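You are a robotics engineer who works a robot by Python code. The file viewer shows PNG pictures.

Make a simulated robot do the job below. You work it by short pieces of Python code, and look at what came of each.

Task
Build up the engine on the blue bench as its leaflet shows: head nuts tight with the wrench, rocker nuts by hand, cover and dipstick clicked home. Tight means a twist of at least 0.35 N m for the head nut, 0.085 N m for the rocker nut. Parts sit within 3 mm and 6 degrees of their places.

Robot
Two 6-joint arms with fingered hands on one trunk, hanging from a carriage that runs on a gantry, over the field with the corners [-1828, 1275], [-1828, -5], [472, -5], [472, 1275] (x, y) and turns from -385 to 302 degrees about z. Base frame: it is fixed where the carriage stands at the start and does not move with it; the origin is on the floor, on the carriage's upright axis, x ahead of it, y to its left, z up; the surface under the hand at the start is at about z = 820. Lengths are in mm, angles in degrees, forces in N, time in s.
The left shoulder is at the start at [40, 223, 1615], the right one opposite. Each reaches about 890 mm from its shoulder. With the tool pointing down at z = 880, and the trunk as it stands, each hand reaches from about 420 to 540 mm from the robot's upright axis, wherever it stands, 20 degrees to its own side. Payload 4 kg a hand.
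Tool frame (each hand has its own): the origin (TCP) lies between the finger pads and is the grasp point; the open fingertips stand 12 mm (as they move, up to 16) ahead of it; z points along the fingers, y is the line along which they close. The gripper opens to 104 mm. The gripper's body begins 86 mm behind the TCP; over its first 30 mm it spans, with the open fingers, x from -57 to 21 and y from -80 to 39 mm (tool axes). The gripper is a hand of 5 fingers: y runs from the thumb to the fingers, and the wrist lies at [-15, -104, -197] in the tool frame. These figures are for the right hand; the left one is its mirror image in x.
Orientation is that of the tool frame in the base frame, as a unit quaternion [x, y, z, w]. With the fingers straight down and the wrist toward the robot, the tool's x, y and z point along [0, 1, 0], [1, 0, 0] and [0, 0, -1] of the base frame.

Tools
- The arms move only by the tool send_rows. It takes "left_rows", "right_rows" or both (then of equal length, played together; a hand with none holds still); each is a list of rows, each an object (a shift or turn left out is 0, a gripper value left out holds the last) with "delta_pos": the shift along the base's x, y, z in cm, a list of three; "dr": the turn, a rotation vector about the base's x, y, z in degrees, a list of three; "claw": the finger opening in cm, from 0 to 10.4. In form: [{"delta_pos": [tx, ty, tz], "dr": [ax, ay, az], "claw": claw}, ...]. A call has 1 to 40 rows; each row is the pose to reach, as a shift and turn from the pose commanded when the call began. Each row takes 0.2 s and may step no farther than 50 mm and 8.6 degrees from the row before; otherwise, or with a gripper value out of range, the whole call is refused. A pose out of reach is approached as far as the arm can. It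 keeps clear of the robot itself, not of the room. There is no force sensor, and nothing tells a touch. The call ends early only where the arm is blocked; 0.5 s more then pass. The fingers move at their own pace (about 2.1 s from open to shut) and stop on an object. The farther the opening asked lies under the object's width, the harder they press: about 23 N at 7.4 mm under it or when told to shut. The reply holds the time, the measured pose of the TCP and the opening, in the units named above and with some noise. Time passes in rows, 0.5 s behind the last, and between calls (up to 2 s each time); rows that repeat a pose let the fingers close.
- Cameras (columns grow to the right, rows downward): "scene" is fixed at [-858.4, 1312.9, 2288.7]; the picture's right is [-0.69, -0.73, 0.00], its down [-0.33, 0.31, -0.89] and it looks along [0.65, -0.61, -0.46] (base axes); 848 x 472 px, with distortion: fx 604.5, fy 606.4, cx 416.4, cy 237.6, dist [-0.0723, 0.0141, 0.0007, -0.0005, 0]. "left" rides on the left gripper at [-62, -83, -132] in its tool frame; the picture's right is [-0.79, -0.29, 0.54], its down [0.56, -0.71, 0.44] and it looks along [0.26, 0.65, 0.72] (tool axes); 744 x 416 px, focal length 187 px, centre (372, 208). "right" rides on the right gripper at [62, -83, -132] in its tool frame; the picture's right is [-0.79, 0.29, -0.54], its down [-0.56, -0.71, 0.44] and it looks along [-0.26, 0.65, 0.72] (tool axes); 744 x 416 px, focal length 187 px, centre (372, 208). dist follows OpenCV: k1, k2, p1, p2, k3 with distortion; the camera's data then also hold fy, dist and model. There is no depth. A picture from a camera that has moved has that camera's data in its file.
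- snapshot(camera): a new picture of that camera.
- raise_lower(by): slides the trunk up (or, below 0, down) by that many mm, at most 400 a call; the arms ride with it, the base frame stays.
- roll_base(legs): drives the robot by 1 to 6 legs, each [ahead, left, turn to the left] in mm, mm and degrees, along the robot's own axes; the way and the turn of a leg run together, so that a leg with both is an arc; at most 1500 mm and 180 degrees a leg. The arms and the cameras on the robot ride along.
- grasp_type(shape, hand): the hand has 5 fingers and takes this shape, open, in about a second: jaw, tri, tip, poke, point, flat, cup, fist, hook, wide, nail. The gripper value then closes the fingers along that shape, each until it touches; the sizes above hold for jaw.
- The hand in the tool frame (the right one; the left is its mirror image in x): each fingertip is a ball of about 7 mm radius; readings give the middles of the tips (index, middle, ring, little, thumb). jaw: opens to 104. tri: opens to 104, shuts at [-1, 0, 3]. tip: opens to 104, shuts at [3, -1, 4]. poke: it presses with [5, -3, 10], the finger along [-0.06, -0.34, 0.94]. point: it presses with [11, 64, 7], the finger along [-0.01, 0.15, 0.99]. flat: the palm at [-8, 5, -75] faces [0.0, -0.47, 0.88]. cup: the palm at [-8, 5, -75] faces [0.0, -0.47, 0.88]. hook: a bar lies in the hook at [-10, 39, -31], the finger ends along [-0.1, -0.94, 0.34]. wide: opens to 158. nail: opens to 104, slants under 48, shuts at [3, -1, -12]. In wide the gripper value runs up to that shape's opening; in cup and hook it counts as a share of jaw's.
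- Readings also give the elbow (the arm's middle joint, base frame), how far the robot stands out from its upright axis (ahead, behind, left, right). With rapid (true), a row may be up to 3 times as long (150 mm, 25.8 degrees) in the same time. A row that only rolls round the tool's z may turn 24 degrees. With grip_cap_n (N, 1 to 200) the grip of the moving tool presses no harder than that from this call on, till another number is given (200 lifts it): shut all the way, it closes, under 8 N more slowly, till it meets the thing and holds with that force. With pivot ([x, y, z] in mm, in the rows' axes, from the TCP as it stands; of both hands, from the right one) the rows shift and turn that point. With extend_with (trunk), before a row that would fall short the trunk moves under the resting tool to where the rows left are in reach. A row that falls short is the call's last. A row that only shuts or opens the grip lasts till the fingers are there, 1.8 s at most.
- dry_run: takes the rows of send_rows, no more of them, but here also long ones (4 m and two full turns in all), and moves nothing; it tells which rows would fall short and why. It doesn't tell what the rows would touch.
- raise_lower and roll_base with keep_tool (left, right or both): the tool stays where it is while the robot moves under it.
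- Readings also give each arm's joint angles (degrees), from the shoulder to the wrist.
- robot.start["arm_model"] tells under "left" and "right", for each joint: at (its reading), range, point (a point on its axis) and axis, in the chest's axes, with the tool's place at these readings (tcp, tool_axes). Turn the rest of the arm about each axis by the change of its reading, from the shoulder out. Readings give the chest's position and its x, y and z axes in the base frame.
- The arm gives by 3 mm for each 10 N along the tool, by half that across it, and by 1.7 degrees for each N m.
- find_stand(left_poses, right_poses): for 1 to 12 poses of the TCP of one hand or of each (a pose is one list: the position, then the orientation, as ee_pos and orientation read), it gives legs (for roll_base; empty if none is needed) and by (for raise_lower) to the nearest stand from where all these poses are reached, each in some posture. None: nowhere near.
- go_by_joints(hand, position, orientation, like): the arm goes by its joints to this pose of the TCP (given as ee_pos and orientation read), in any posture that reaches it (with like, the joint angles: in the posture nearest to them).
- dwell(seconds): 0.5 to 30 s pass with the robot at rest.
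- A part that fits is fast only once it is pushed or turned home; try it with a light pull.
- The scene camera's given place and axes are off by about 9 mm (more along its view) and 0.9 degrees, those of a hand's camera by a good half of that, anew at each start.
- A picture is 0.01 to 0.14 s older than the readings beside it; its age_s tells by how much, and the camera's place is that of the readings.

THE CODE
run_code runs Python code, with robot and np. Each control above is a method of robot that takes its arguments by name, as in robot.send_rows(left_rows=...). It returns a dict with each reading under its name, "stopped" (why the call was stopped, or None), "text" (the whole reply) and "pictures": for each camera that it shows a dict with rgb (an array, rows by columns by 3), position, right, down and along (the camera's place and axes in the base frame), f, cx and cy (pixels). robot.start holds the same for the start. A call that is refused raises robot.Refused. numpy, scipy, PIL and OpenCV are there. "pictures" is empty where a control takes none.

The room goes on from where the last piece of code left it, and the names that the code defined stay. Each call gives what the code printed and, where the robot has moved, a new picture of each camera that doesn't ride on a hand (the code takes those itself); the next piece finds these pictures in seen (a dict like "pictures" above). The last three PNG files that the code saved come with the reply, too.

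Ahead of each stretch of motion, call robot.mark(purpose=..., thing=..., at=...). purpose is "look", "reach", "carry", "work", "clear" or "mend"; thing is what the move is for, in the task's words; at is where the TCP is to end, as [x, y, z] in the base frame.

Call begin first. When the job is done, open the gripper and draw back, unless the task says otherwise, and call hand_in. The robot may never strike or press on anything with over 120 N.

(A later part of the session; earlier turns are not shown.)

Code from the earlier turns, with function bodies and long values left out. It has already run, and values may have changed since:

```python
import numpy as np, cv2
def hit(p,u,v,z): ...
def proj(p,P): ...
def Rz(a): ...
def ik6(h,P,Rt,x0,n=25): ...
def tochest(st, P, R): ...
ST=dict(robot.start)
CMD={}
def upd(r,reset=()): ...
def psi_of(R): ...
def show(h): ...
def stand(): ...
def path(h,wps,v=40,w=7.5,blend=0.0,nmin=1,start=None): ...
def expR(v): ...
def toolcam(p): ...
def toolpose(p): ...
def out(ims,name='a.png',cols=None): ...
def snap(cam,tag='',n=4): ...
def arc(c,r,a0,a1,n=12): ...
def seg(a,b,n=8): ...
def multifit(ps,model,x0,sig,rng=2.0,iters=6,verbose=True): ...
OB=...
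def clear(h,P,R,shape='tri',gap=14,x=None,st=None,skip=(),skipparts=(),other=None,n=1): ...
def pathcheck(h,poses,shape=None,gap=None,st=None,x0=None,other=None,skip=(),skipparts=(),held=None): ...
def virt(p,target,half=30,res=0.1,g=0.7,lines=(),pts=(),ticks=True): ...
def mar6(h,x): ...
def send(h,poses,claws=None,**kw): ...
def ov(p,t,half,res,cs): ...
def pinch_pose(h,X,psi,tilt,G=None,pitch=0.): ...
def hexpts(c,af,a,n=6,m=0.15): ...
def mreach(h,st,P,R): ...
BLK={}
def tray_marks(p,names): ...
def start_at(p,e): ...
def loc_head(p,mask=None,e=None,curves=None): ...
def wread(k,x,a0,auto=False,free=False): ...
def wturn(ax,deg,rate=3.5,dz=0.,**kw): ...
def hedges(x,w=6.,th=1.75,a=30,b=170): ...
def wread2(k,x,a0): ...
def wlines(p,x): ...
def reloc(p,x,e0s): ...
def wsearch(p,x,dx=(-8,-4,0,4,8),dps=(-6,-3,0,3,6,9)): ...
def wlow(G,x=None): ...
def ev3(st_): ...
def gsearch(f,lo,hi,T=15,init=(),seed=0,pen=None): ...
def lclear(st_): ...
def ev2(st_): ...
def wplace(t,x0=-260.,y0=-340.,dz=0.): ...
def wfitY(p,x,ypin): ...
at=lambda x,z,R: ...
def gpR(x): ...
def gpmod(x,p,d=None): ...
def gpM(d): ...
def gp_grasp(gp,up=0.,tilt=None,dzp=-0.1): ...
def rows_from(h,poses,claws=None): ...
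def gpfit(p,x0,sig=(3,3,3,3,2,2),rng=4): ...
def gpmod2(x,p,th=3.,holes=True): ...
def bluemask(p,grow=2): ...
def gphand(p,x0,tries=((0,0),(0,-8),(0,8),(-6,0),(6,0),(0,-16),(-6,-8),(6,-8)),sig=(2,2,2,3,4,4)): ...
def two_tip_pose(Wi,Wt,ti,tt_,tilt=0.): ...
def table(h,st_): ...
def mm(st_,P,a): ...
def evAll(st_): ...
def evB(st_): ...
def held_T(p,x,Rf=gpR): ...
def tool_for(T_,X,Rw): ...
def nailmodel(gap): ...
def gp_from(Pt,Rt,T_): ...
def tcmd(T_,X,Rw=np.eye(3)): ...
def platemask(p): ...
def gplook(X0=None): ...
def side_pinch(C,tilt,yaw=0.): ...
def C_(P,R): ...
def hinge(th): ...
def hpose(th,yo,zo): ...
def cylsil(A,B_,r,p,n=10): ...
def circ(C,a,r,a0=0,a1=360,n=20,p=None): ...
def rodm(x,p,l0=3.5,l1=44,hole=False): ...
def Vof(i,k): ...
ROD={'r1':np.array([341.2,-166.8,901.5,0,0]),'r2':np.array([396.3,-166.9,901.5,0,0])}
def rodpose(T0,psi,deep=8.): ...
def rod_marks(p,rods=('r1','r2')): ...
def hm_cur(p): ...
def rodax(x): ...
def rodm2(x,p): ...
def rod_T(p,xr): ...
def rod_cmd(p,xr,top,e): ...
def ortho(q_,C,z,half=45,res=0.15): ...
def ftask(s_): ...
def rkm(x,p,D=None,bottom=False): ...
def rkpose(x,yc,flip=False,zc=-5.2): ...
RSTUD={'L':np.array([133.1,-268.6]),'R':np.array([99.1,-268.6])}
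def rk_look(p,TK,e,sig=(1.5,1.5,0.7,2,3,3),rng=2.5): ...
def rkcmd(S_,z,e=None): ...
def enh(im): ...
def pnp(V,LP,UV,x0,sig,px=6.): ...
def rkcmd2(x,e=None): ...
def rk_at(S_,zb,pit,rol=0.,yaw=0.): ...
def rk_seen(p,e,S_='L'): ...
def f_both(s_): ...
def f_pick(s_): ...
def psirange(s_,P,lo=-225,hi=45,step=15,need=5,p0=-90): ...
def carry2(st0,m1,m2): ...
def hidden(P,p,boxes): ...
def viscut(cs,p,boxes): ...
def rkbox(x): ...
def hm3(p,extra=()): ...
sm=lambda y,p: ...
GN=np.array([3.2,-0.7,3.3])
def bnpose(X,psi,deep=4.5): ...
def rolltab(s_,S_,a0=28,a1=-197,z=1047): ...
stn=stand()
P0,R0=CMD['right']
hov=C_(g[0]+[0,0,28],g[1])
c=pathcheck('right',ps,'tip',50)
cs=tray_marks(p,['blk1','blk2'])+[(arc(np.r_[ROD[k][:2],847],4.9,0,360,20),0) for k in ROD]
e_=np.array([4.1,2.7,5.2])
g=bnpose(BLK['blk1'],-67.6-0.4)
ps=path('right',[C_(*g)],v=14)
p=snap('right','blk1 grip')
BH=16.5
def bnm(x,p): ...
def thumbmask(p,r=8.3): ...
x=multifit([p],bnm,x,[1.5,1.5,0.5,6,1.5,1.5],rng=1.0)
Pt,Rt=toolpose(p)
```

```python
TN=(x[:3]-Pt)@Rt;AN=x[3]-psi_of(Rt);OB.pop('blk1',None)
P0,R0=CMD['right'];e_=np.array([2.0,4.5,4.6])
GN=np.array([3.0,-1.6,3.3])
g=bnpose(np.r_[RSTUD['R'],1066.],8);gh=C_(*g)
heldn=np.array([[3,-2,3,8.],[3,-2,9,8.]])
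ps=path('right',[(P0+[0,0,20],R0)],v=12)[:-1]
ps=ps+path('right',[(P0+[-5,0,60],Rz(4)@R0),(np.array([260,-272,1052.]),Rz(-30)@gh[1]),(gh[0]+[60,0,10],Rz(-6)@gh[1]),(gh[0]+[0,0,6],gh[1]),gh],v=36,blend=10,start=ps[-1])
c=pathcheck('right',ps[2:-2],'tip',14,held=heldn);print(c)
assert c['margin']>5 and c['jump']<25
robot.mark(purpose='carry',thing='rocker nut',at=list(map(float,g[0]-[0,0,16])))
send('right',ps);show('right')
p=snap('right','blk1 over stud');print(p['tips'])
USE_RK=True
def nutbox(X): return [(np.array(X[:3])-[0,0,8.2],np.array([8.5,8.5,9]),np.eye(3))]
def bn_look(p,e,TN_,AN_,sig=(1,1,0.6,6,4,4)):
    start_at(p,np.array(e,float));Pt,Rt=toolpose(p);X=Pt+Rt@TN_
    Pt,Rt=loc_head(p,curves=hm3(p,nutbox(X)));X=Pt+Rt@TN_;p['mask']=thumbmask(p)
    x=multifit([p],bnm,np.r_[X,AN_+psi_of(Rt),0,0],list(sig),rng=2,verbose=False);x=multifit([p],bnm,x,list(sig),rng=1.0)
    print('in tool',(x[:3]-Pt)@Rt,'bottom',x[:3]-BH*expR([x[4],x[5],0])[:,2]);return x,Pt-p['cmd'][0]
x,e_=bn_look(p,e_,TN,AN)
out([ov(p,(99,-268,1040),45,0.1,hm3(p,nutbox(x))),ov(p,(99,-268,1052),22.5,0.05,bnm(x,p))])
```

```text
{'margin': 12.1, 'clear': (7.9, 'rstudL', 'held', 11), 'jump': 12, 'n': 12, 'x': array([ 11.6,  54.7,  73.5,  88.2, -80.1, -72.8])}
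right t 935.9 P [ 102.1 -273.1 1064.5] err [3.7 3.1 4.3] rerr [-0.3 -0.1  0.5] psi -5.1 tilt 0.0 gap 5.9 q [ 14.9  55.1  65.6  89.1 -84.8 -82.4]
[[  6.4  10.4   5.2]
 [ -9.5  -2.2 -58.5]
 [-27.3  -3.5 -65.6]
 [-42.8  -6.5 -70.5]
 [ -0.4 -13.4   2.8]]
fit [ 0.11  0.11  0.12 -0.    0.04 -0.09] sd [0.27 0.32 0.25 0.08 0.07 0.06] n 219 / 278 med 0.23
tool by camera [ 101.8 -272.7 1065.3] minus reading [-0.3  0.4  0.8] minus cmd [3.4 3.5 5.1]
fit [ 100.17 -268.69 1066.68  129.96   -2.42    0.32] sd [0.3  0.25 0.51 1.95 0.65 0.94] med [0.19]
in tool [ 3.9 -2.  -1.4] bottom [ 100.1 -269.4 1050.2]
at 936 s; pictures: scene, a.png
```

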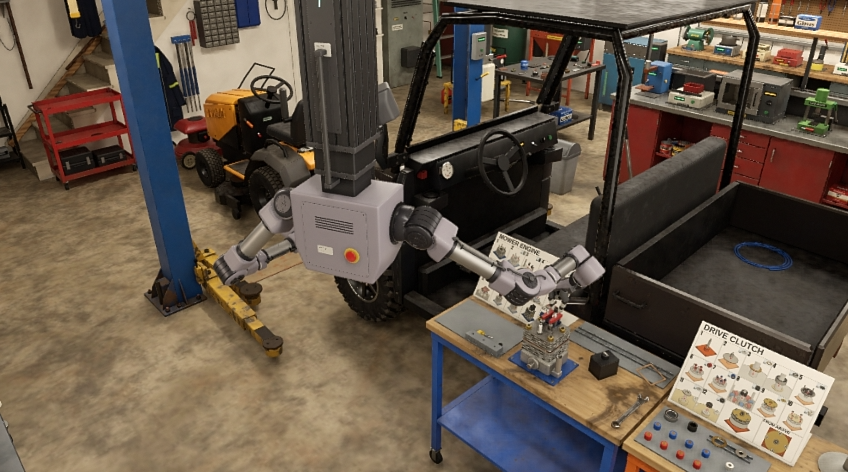

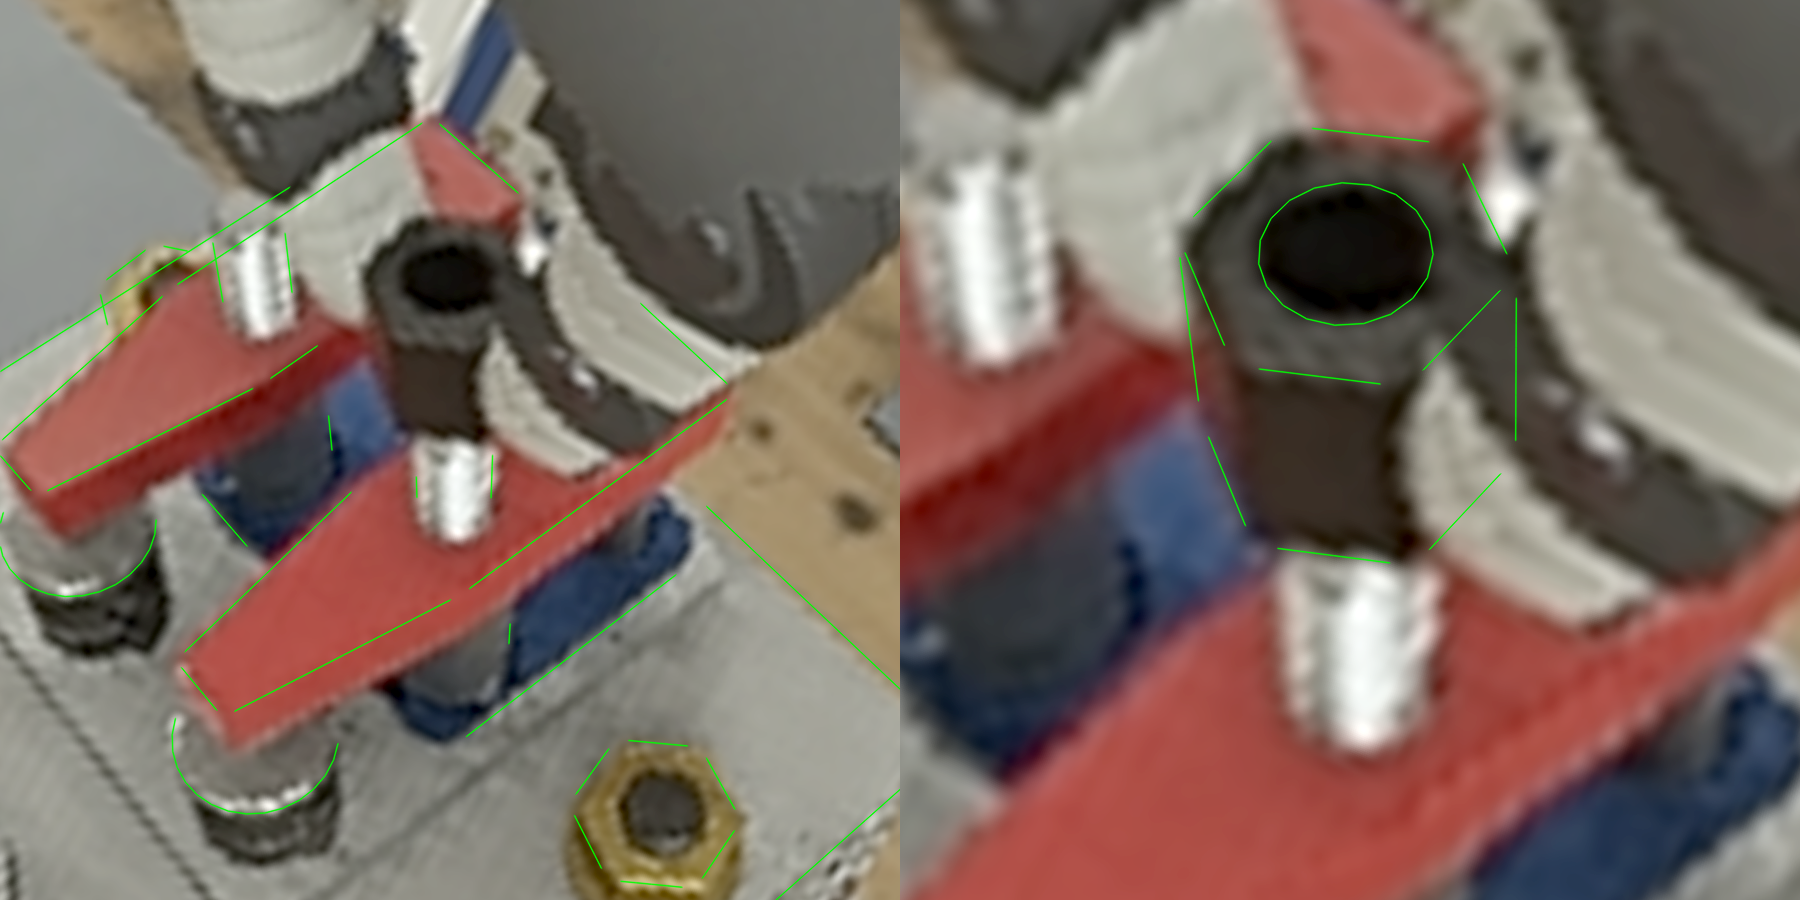

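```python
TN=(x[:3]-toolpose(p)[0])@toolpose(p)[1];AN=x[3]-psi_of(toolpose(p)[1])
P0,R0=CMD['right'];d=np.r_[RSTUD['R']+[0.1,0.1]-[100.1,-269.2],0]
ps=[(P0+d+[0,0,z],R0) for z in (-2.5,-5,-7,-9,-11.5,-14,-16,-17.5)]
send('right',ps);show('right')
p=snap('right','blk1 on stud');print(p['tips'])
x,e2=bn_look(p,e_,TN,AN,sig=(1,1,1.5,6,4,4))
out([ov(p,(99,-268,1040),27,0.06,bnm(x,p)),virt(p,(99,-268,1040),half=27,res=0.06)])
```

```text
right t 937.9 P [  99.5 -273.9 1053.2] err [ 2.   1.6 10.5] rerr [-0.2 -0.   0.4] psi -5.2 tilt 0.1 gap 6.5 q [ 15.8  53.8  62.9  87.7 -84.9 -84.4]
[[  5.3   5.4   3.2]
 [ -9.5  -2.2 -58.5]
 [-27.3  -3.5 -65.6]
 [-42.8  -6.5 -70.5]
 [ -2.1 -12.2   3.2]]
fit [ 0.1   0.08 -0.11 -0.03  0.   -0.03] sd [0.28 0.32 0.22 0.08 0.08 0.06] n 182 / 252 med 0.2
tool by camera [  99.1 -273.  1052.4] minus reading [-0.4  0.9 -0.8] minus cmd [1.6 2.5 9.7]
Traceback (most recent call last):
  File "code567", line 6, in <module>
    x,e2=bn_look(p,e_,TN,AN,sig=(1,1,1.5,6,4,4))
         ~~~~~~~^^^^^^^^^^^^^^^^^^^^^^^^^^^^^^^^
  File "code566", line 18, in bn_look
    x=multifit([p],bnm,np.r_[X,AN_+psi_of(Rt),0,0],list(sig),rng=2,verbose=False);x=multifit([p],bnm,x,list(sig),rng=1.0)
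  File "code37", line 28, in multifit
    sol=least_squares(f,x,x_scale=sig);x=sol.x
  File "code37", line 24, in f
    e=((np.vstack([proj(p,P) for P,_ in model(y,p)])-T)*N).sum(1)
        ~~~~~~~~~~~~~~~~~~~~~~~~~~~~~~~~~~~~~~~~~~~~^~
ValueError: operands could not be broadcast together with shapes (74,2) (79,2)
at 938 s; pictures: scene
```

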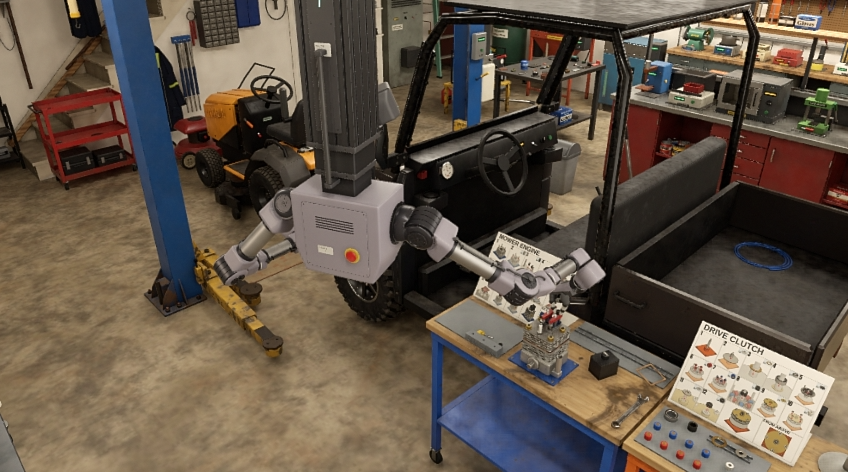

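```python
def bnm(x,p,ref=None):
    R=expR([x[4],x[5],0]);cs=[arc((0,0,0),4.1,0,360,20)]+hexpts(np.zeros(3),14.,x[3],n=5)
    r0=x if ref is None else ref
    c=(p['position']-r0[:3]);a=np.degrees(np.arctan2(c[1],c[0]));r=14/np.sqrt(3)
    lat=np.sin(np.radians(r0[3]+30+60*np.arange(6)-a));va=x[3]+30+60*np.arange(6)
    for i in (lat.argmax(),lat.argmin()):
        v=r*np.array([np.cos(np.radians(va[i])),np.sin(np.radians(va[i])),0]);cs.append(seg(v-[0,0,2],v-[0,0,BH-2],7))
    for i,sg in enumerate(hexpts(np.array([0,0,-BH+0.4]),14.,x[3],n=5)):
        if np.cos(np.radians(r0[3]+60*(i+1)-a))>0.25: cs.append(sg)
    return [(x[:3]+c_@R.T,0) for c_ in cs]
def bnfit(p,x0,sig,rngs=(2,1.0)):
    x=np.array(x0,float)
    for i,r_ in enumerate(rngs):
        ref=x.copy();x=multifit([p],lambda y,p:bnm(y,p,ref),x,list(sig),rng=r_,verbose=(i==len(rngs)-1))
    return x
Pt,Rt=toolpose(p);print(Pt+p['tips'][[0,4]]@Rt.T)
x0=np.r_[RSTUD['R'],1050.5,AN+psi_of(Rt),0,0]
out([ov(p,(99,-268,1040),27,0.06,bnm(x0,p)),virt(p,(99,-268,1040),half=27,res=0.06)])
```

```text
[[ 105.  -268.2 1049.2]
 [  86.8 -273.9 1049.2]]
at 938 s; pictures: a.png
```

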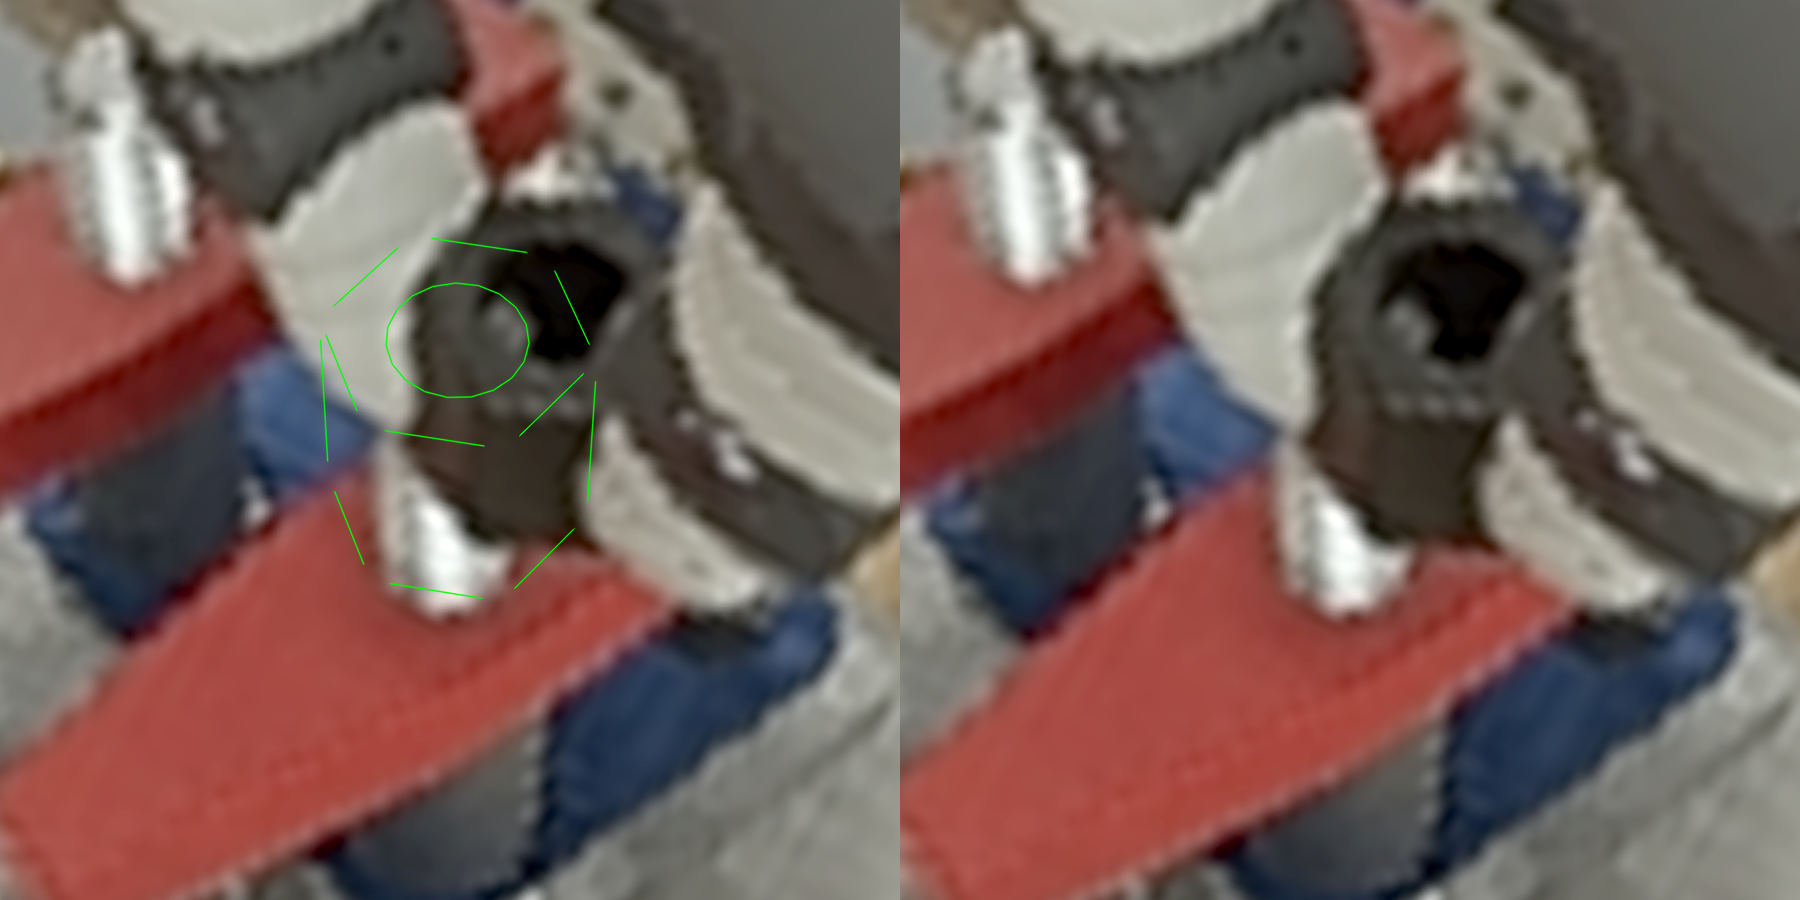

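```python
virt(p,(99,-268,1040),half=27,res=0.06);VV=dict(p['V'])
for z in (1050,1052,1054,1056):
    X=hit(VV,553,302,z);print(z,X,(X-Pt)@Rt)
X=hit(VV,553,302,1053.5)
p['mask']=thumbmask(p);x=bnfit(p,np.r_[X,AN+psi_of(Rt),0,3],(1,1,1,6,5,5))
print('in tool',(x[:3]-Pt)@Rt,'bottom',x[:3]-BH*expR([x[4],x[5],0])[:,2])
out([ov(p,(99,-268,1040),27,0.06,bnm(x,p)+cylsil(np.r_[RSTUD['R'],1028],np.r_[RSTUD['R'],1043],3.9,p)+[(arc(np.r_[RSTUD['R'],1043.7],3.,0,360,20),0)]),virt(p,(97,-270,1046),half=15,res=30/900,g=0.45)[:900,:900]])
```

```text
1050 [  97.9 -274.8 1050. ] [-2.  -1.   2.4]
1052 [  96.8 -273.8 1052. ] [-1.  -2.2  0.4]
1054 [  95.7 -272.8 1054. ] [-0.1 -3.4 -1.6]
1056 [  94.6 -271.7 1056. ] [ 0.8 -4.6 -3.6]
fit [  96.26 -273.32 1053.83  140.74    1.48   -1.02] sd [0.44 0.36 0.7  2.33 0.78 1.21] med [0.16]
in tool [-0.6 -2.8 -1.4] bottom [  96.6 -272.9 1037.3]
at 938 s; pictures: a.png
```

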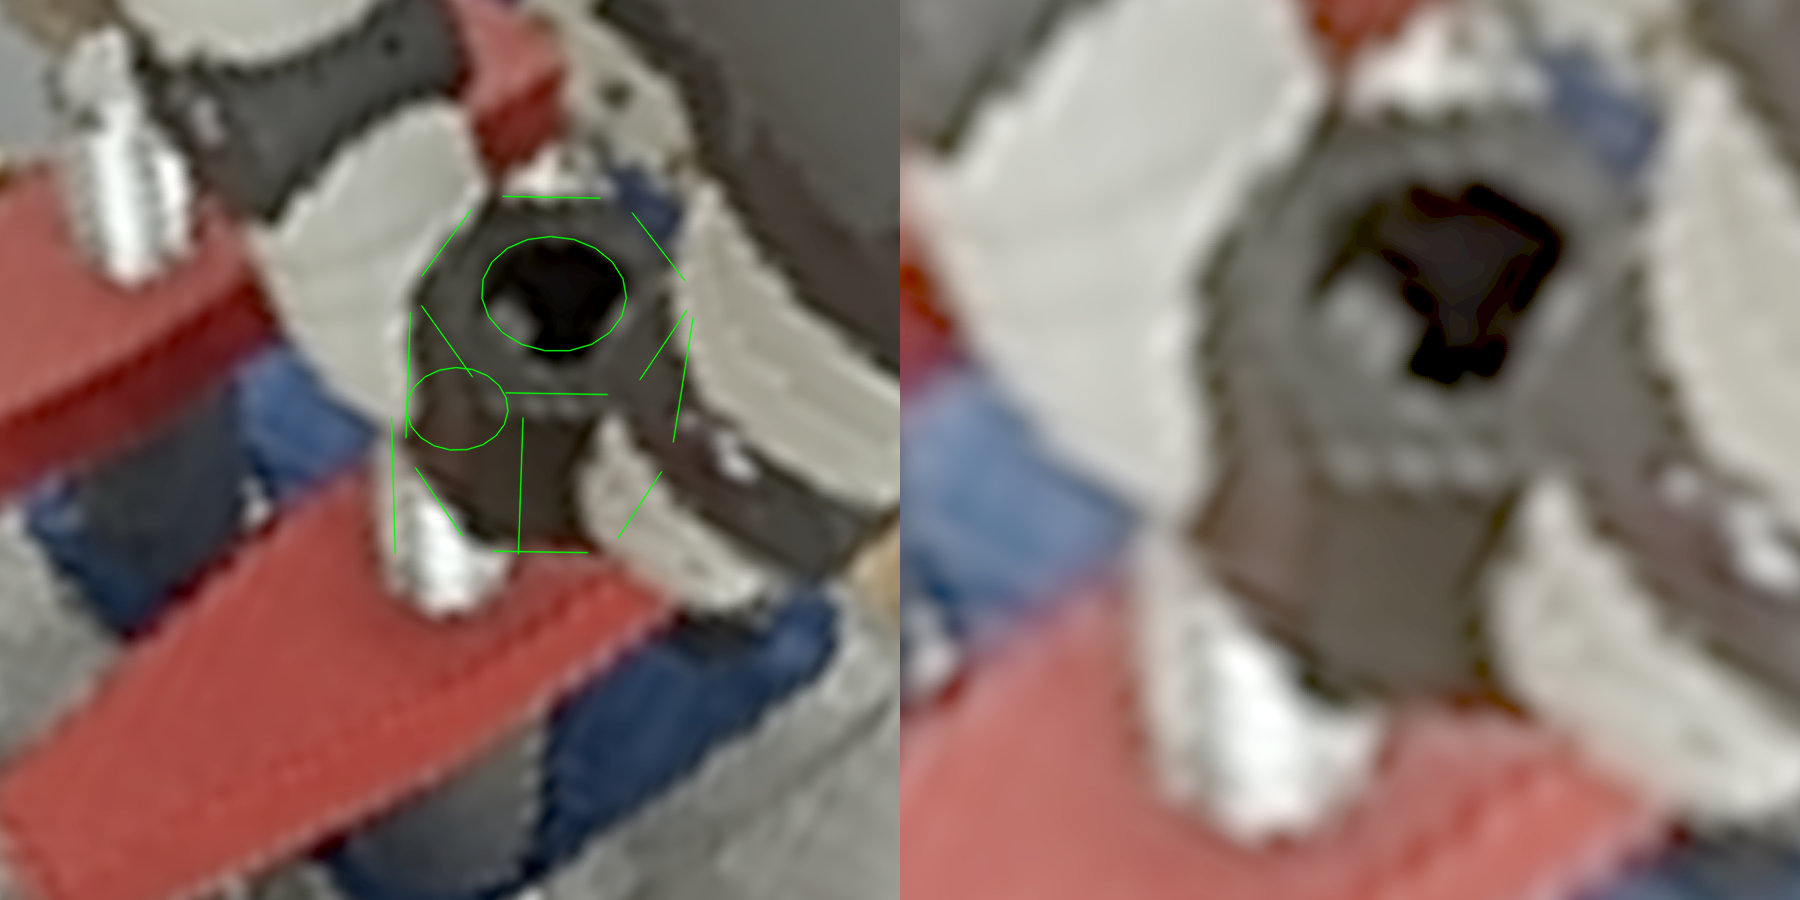

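```python
P0,R0=CMD['right']
robot.mark(purpose='mend',thing='rocker nut',at=[102,-268.5,1052.5])
send('right',[(P0+[0.8,1.8,4],R0),(P0+[2,3.9,5],R0),(P0+[2,3.9,5],R0),(P0+[2,3.2,5],R0),(P0+[1.5,2,5],R0)],[0,0,26,26,26]);show('right')
p=snap('right','blk1 released');print(p['tips'])
start_at(p,np.array([2.5,3.5,4.8]));Pt,Rt=loc_head(p,curves=hm3(p,nutbox(np.r_[RSTUD['R'],1050])))
x0=np.r_[RSTUD['R'],1050.5,140,0,0]
out([ov(p,(99,-268,1040),27,0.06,bnm(x0,p)),virt(p,(99,-268,1040),half=27,res=0.06)])
```

```text
right t 939.8 P [ 102.2 -269.6 1053.9] err [3.2 3.9 6.2] rerr [-0.2 -0.   0.4] psi -5.2 tilt 0.1 gap 25.5 q [ 14.5  54.3  64.6  88.4 -84.1 -83.5]
[[  7.5  19.8   3.7]
 [ -9.2  -3.9 -46.9]
 [-25.6  -7.4 -54.6]
 [-42.1  -9.8 -61.9]
 [ -0.3 -21.3   3.4]]
fit [-0.08 -0.07 -0.44  0.01 -0.08 -0.02] sd [0.27 0.32 0.22 0.08 0.08 0.06] n 187 / 240 med 0.21
tool by camera [ 101.8 -269.8 1051.8] minus reading [-0.4 -0.2 -2.1] minus cmd [2.8 3.8 4.1]
at 940 s; pictures: scene, a.png
```

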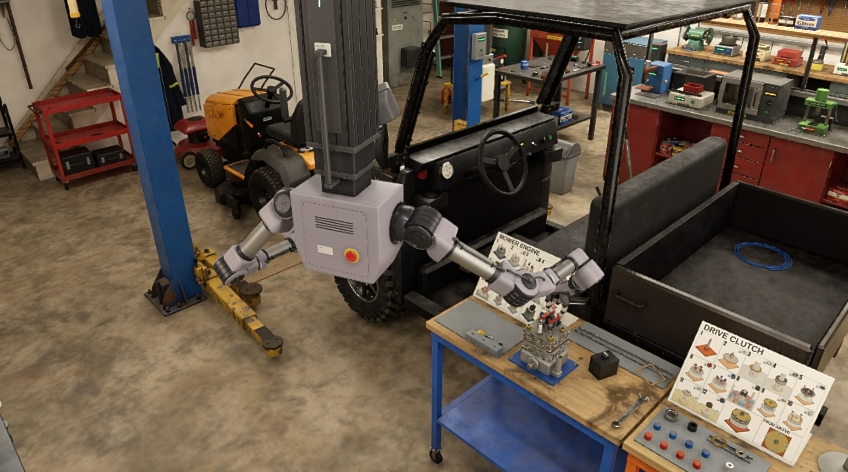

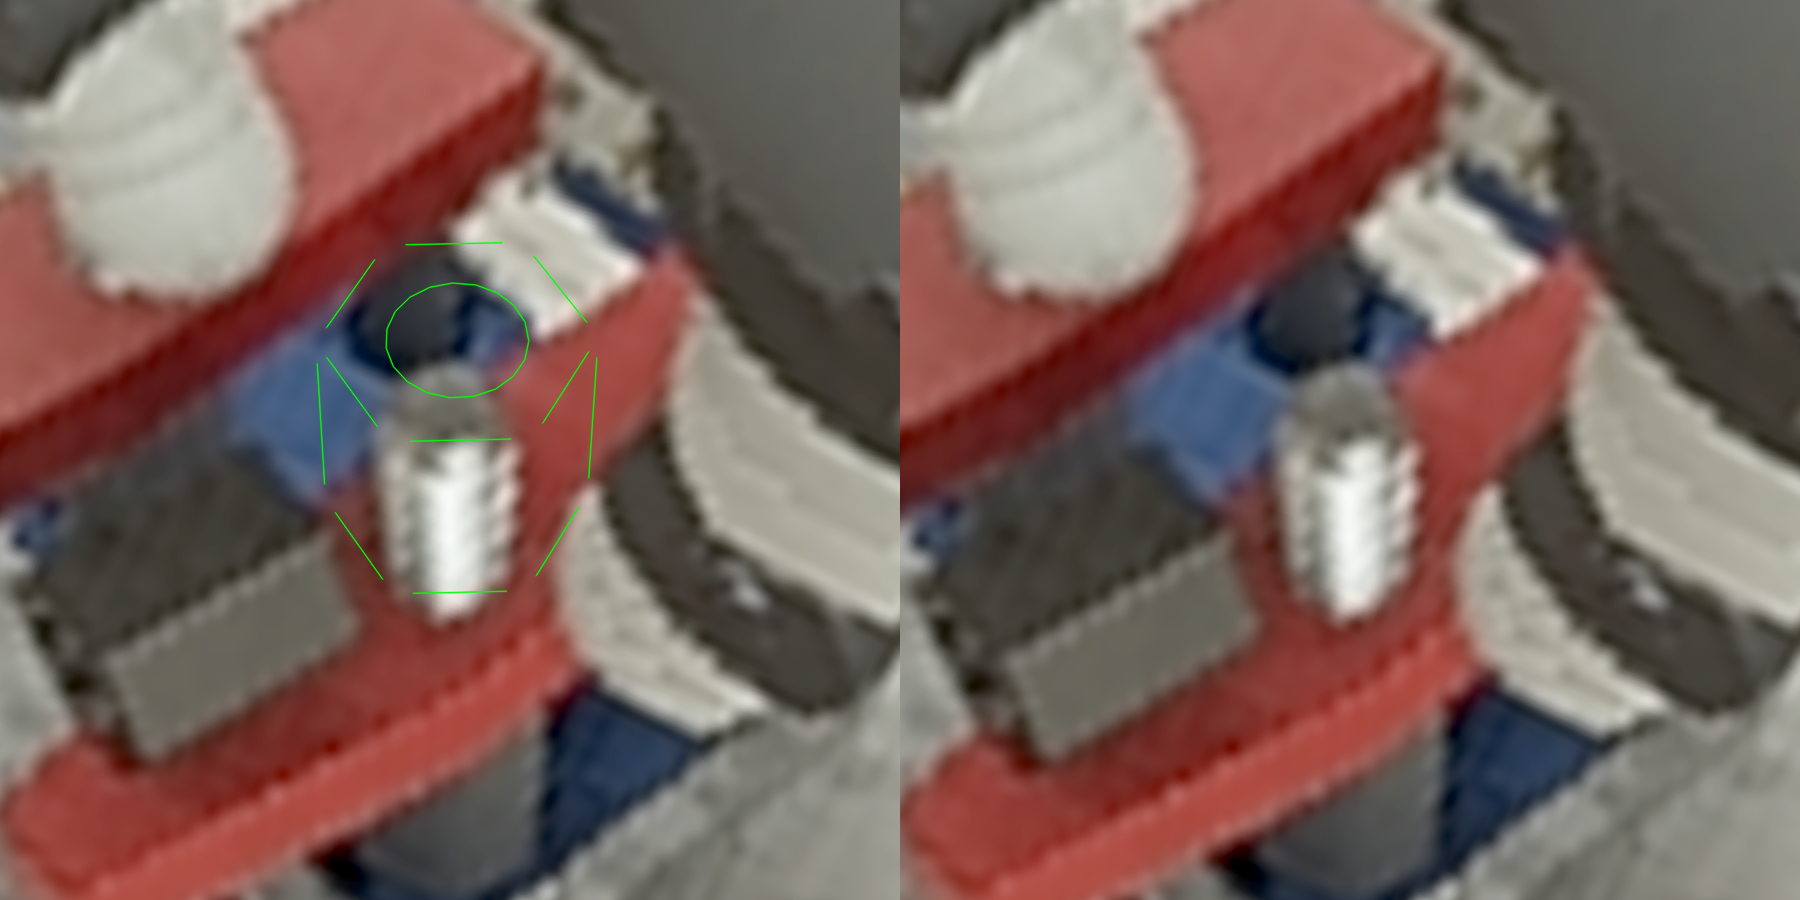

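```python
pa=p
upd(robot.dwell(seconds=0.7))
p=snap('right','blk1 lying');start_at(p,np.array([2.8,3.8,4.1]))
out([virt(pa,(102,-256,1030),half=45,res=0.1),virt(p,(102,-256,1030),half=45,res=0.1)])
```

```text
at 941 s; pictures: scene, a.png
```

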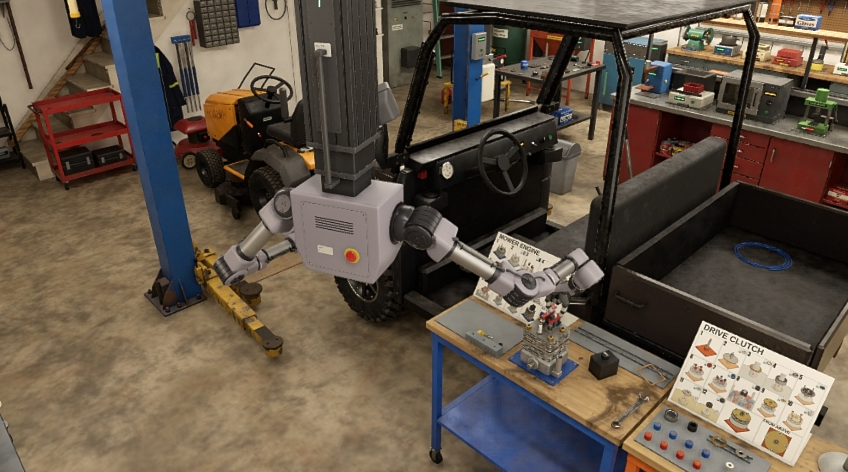

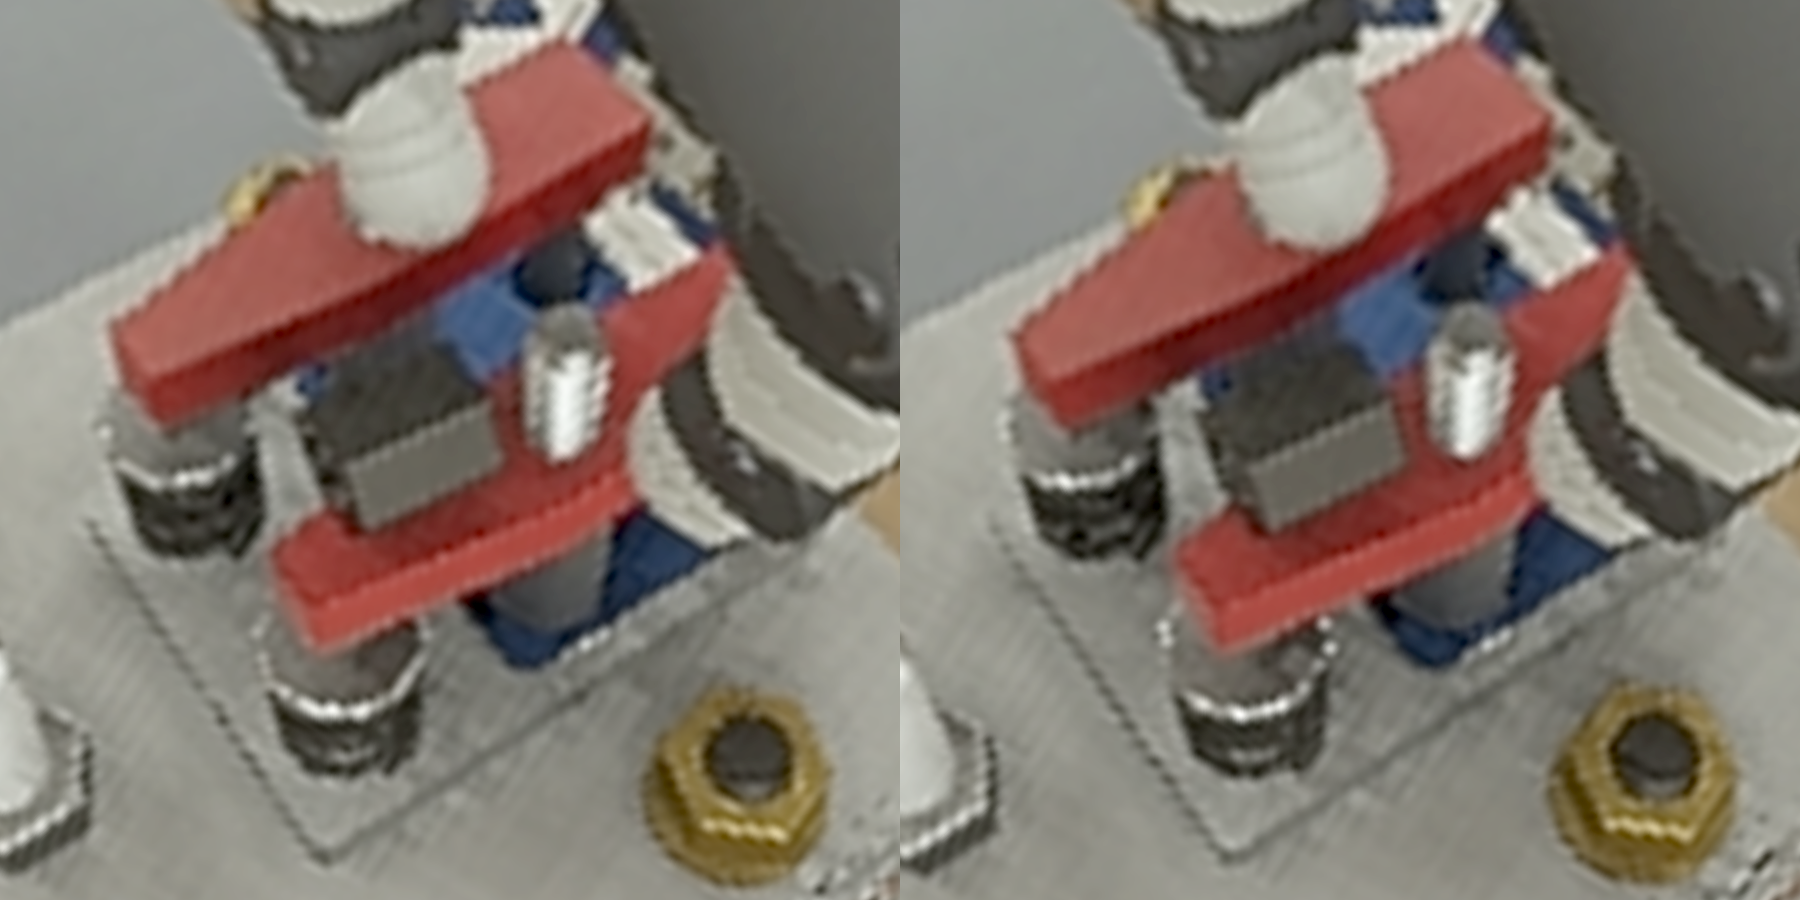

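```python
VV=dict(p['V'])
A=[hit(VV,343,463,1042),hit(VV,482,397,1042),hit(VV,303,405,1042),hit(VV,440,343,1042),hit(VV,367,530,1035),hit(VV,500,460,1035)];print(np.round(A,1))
def lyingm(x,p):
    R=Rz(x[3]);r=8.08;h=BH/2;cs=[]
    for a in (60,120,180): cs.append(seg((r*np.cos(np.radians(a)),-h+1.5,r*np.sin(np.radians(a))),(r*np.cos(np.radians(a)),h-1.5,r*np.sin(np.radians(a))),8))
    for y in (-h,h):
        for a in (60,120):
            v=[np.array([r*np.cos(np.radians(b)),y,r*np.sin(np.radians(b))]) for b in (a,a+60)];cs.append(seg(v[0]*0.85+v[1]*0.15,v[0]*0.15+v[1]*0.85,5))
    return [(x[:3]+c@R.T,0) for c in cs]
p['mask']=None;c0=np.mean(A[:4],0)-[0,0,7]
xn=multifit([p],lyingm,np.r_[c0,0],[1,1,0.3,5],rng=1.5);xn=multifit([p],lyingm,xn,[1,1,0.3,5],rng=1.0)
out([ov(p,xn[:3],22,0.05,lyingm(xn,p))])
for dyy in (3.8,):
    g=pinch_pose('right',xn[:3]+Rz(xn[3])@[0,dyy,1.5],xn[3],0,G=GN);print(g[0],clear('right',*g,'tip',24,n=5))
```

```text
[[ 100.6 -242.9 1042. ]
 [  99.1 -257.6 1042. ]
 [ 108.  -243.4 1042. ]
 [ 106.4 -257.9 1042. ]
 [  96.8 -242.7 1035. ]
 [  95.8 -257.5 1035. ]]
fit [ 103.54 -250.23 1034.98   -6.56] sd [0.18 0.18 0.29 1.22] med [0.28]
fit [ 103.51 -250.09 1034.98   -6.39] sd [0.18 0.18 0.29 1.17] med [0.17]
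[ 104.5 -249.7 1039.8] [(1.3, 'rockL', 'indextip'), (1.7, 'rockR', 'thumbtip'), (6.5, 'rstudL', 'index'), (16.2, 'rstudR', 'thumbtip'), (17.3, 'valveL', 'indextip')]
at 941 s; pictures: a.png
```

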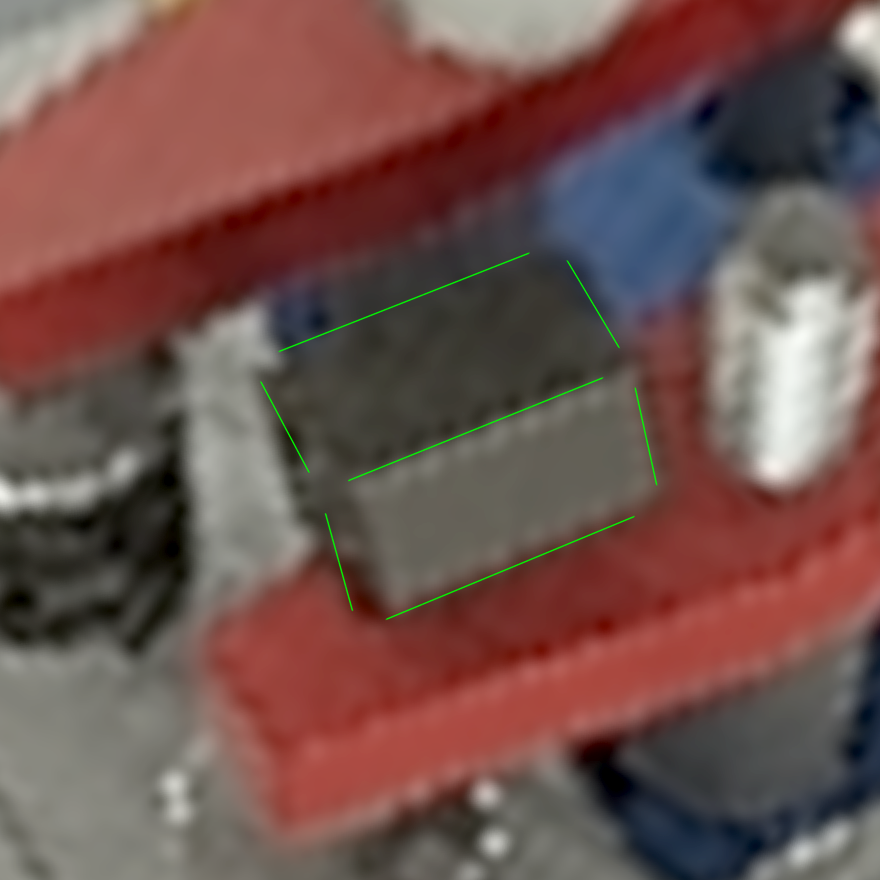

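```python
TI=np.array([6.6,12,4.0]);TT=np.array([-0.3,-14.3,2.9])
Cn=xn[:3]+Rz(xn[3])@[0,3.3,0.3];u=Rz(xn[3])@[14,0,0.]
g=two_tip_pose(Cn+u,Cn-u,TI,TT);print(g[0],psi_of(g[1]),clear('right',*g,'tip',23,n=4))
e_=np.array([2.8,3.8,4.4]);gc=C_(*g);P0,R0=CMD['right']
robot.mark(purpose='mend',thing='rocker nut',at=list(map(float,g[0])))
ps=path('right',[(np.r_[gc[0][0]-1,gc[0][1]-4,P0[2]],gc[1]),(gc[0]+[0,0,7],gc[1]),gc],v=7,w=5,blend=1.5)
print(pathcheck('right',ps,'tip',23))
send('right',ps,[23]*len(ps));show('right')
p=snap('right','blk1 lying pinch');print(p['tips'])
start_at(p,e_);Pt,Rt=loc_head(p,curves=hm3(p,[(xn[:3],np.array([9,9.5,8.]),np.eye(3))]))
print(((Pt+p['tips'][[0,4]]@Rt.T-xn[:3])@Rz(xn[3])).round(1))
out([ov(p,xn[:3],30,0.07,lyingm(xn,p))])
```

```text
[ 103.7 -250.1 1038.7] -21.08581750426243 [(0.1, 'rockR', 'thumbtip'), (1.1, 'rockL', 'indextip'), (5.6, 'rstudL', 'index'), (15.6, 'valveR', 'thumbtip')]
{'margin': 33.0, 'clear': (-1.9, 'rockL', 'indextip', 6), 'jump': 6, 'n': 7, 'x': array([ -1.6,  60.2,  74.8,  98.4, -63.6, -69.1])}
right t 942.2 P [ 102.9 -250.7 1040.5] err [2.  3.2 6.2] rerr [0.1 0.  0.7] psi -21.0 tilt 2.2 gap 22.0 q [ -2.8  61.5  76.5  99.5 -63.2 -68.6]
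[[  6.7  16.9   4.2]
 [ -9.2  -3.9 -46.9]
 [-25.6  -7.4 -54.6]
 [-41.8  -9.7 -60.8]
 [  0.3 -19.4   3.4]]
fit [-0.1  -0.08 -0.04  0.01 -0.01  0.01] sd [0.28 0.31 0.25 0.09 0.08 0.06] n 133 / 180 med 0.2
tool by camera [ 104.3 -250.5 1038.8] minus reading [ 1.4  0.2 -1.7] minus cmd [3.4 3.5 4.5]
[[ 19.    1.9   0.4]
 [-17.7   4.9  -0.2]]
at 942 s; pictures: scene, a.png
```

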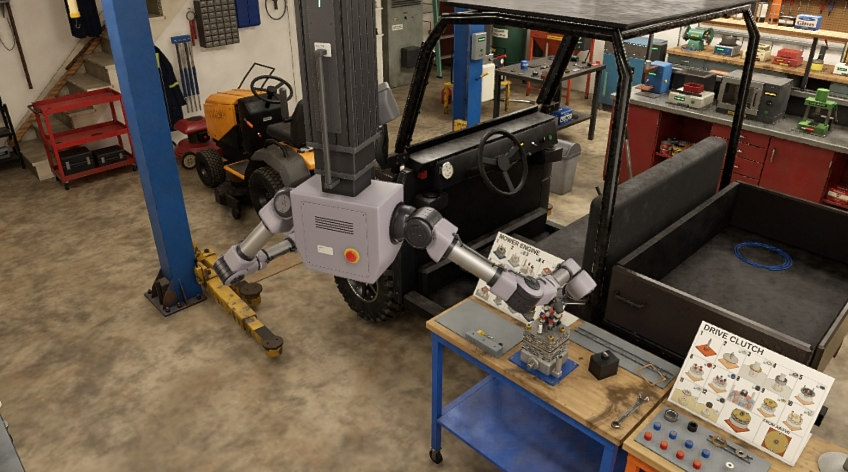

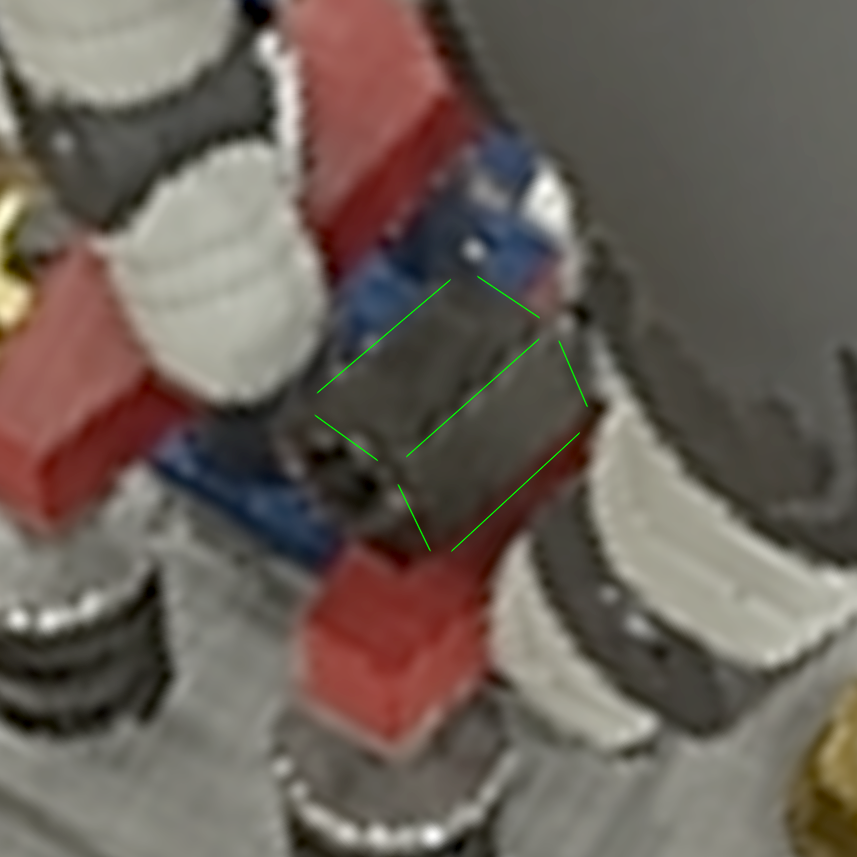

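```python
P0,R0=CMD['right']
send('right',[(P0,R0)]*2,[9.5,9.5],grip_cap_n=5);show('right');print(ST['right_fingertips'])
tp=np.array(ST['right_fingertips']);dd=np.linalg.norm(tp[0]-tp[4]);print(dd)
if dd>24:
    send('right',[(P0+[0,0,z],R0) for z in (3,8,15,22,27,29)]);show('right')
p=snap('right','blk1 repicked');print(p['tips'])
start_at(p,np.array([3.2,3.5,4.6]));Pt,Rt=toolpose(p);X=Pt+Rt@[3.2,-1.2,3.3]
out([virt(p,X,half=25,res=0.06,g=0.6),virt(p,X-[0,0,20],half=50,res=0.12)])
```

```text
right t 943.5 P [ 103.  -250.8 1040.6] err [2.1 3.1 6.3] rerr [0.1 0.  0.7] psi -21.0 tilt 2.2 gap 16.0 q [ -2.8  61.5  76.5  99.5 -63.2 -68.6]
[[6.5, 12.1, 3.5], [-9.5, -4.1, -52.9], [-26.1, -7.9, -59.8], [-42.3, -10.0, -66.5], [-0.3, -14.4, 2.2]]
27.389414013446874
right t 945.2 P [ 102.9 -250.9 1068.9] err [2.  3.  5.6] rerr [0.1 0.  0.7] psi -21.0 tilt 2.2 gap 8.6 q [ -6.3  67.   80.8 104.3 -60.7 -66. ]
[[  6.4   9.3   4.3]
 [-10.2  -3.9 -48.7]
 [-26.   -7.3 -55.6]
 [-42.7 -10.2 -62.5]
 [  0.1  -9.9   1.8]]
at 945 s; pictures: scene, a.png
```

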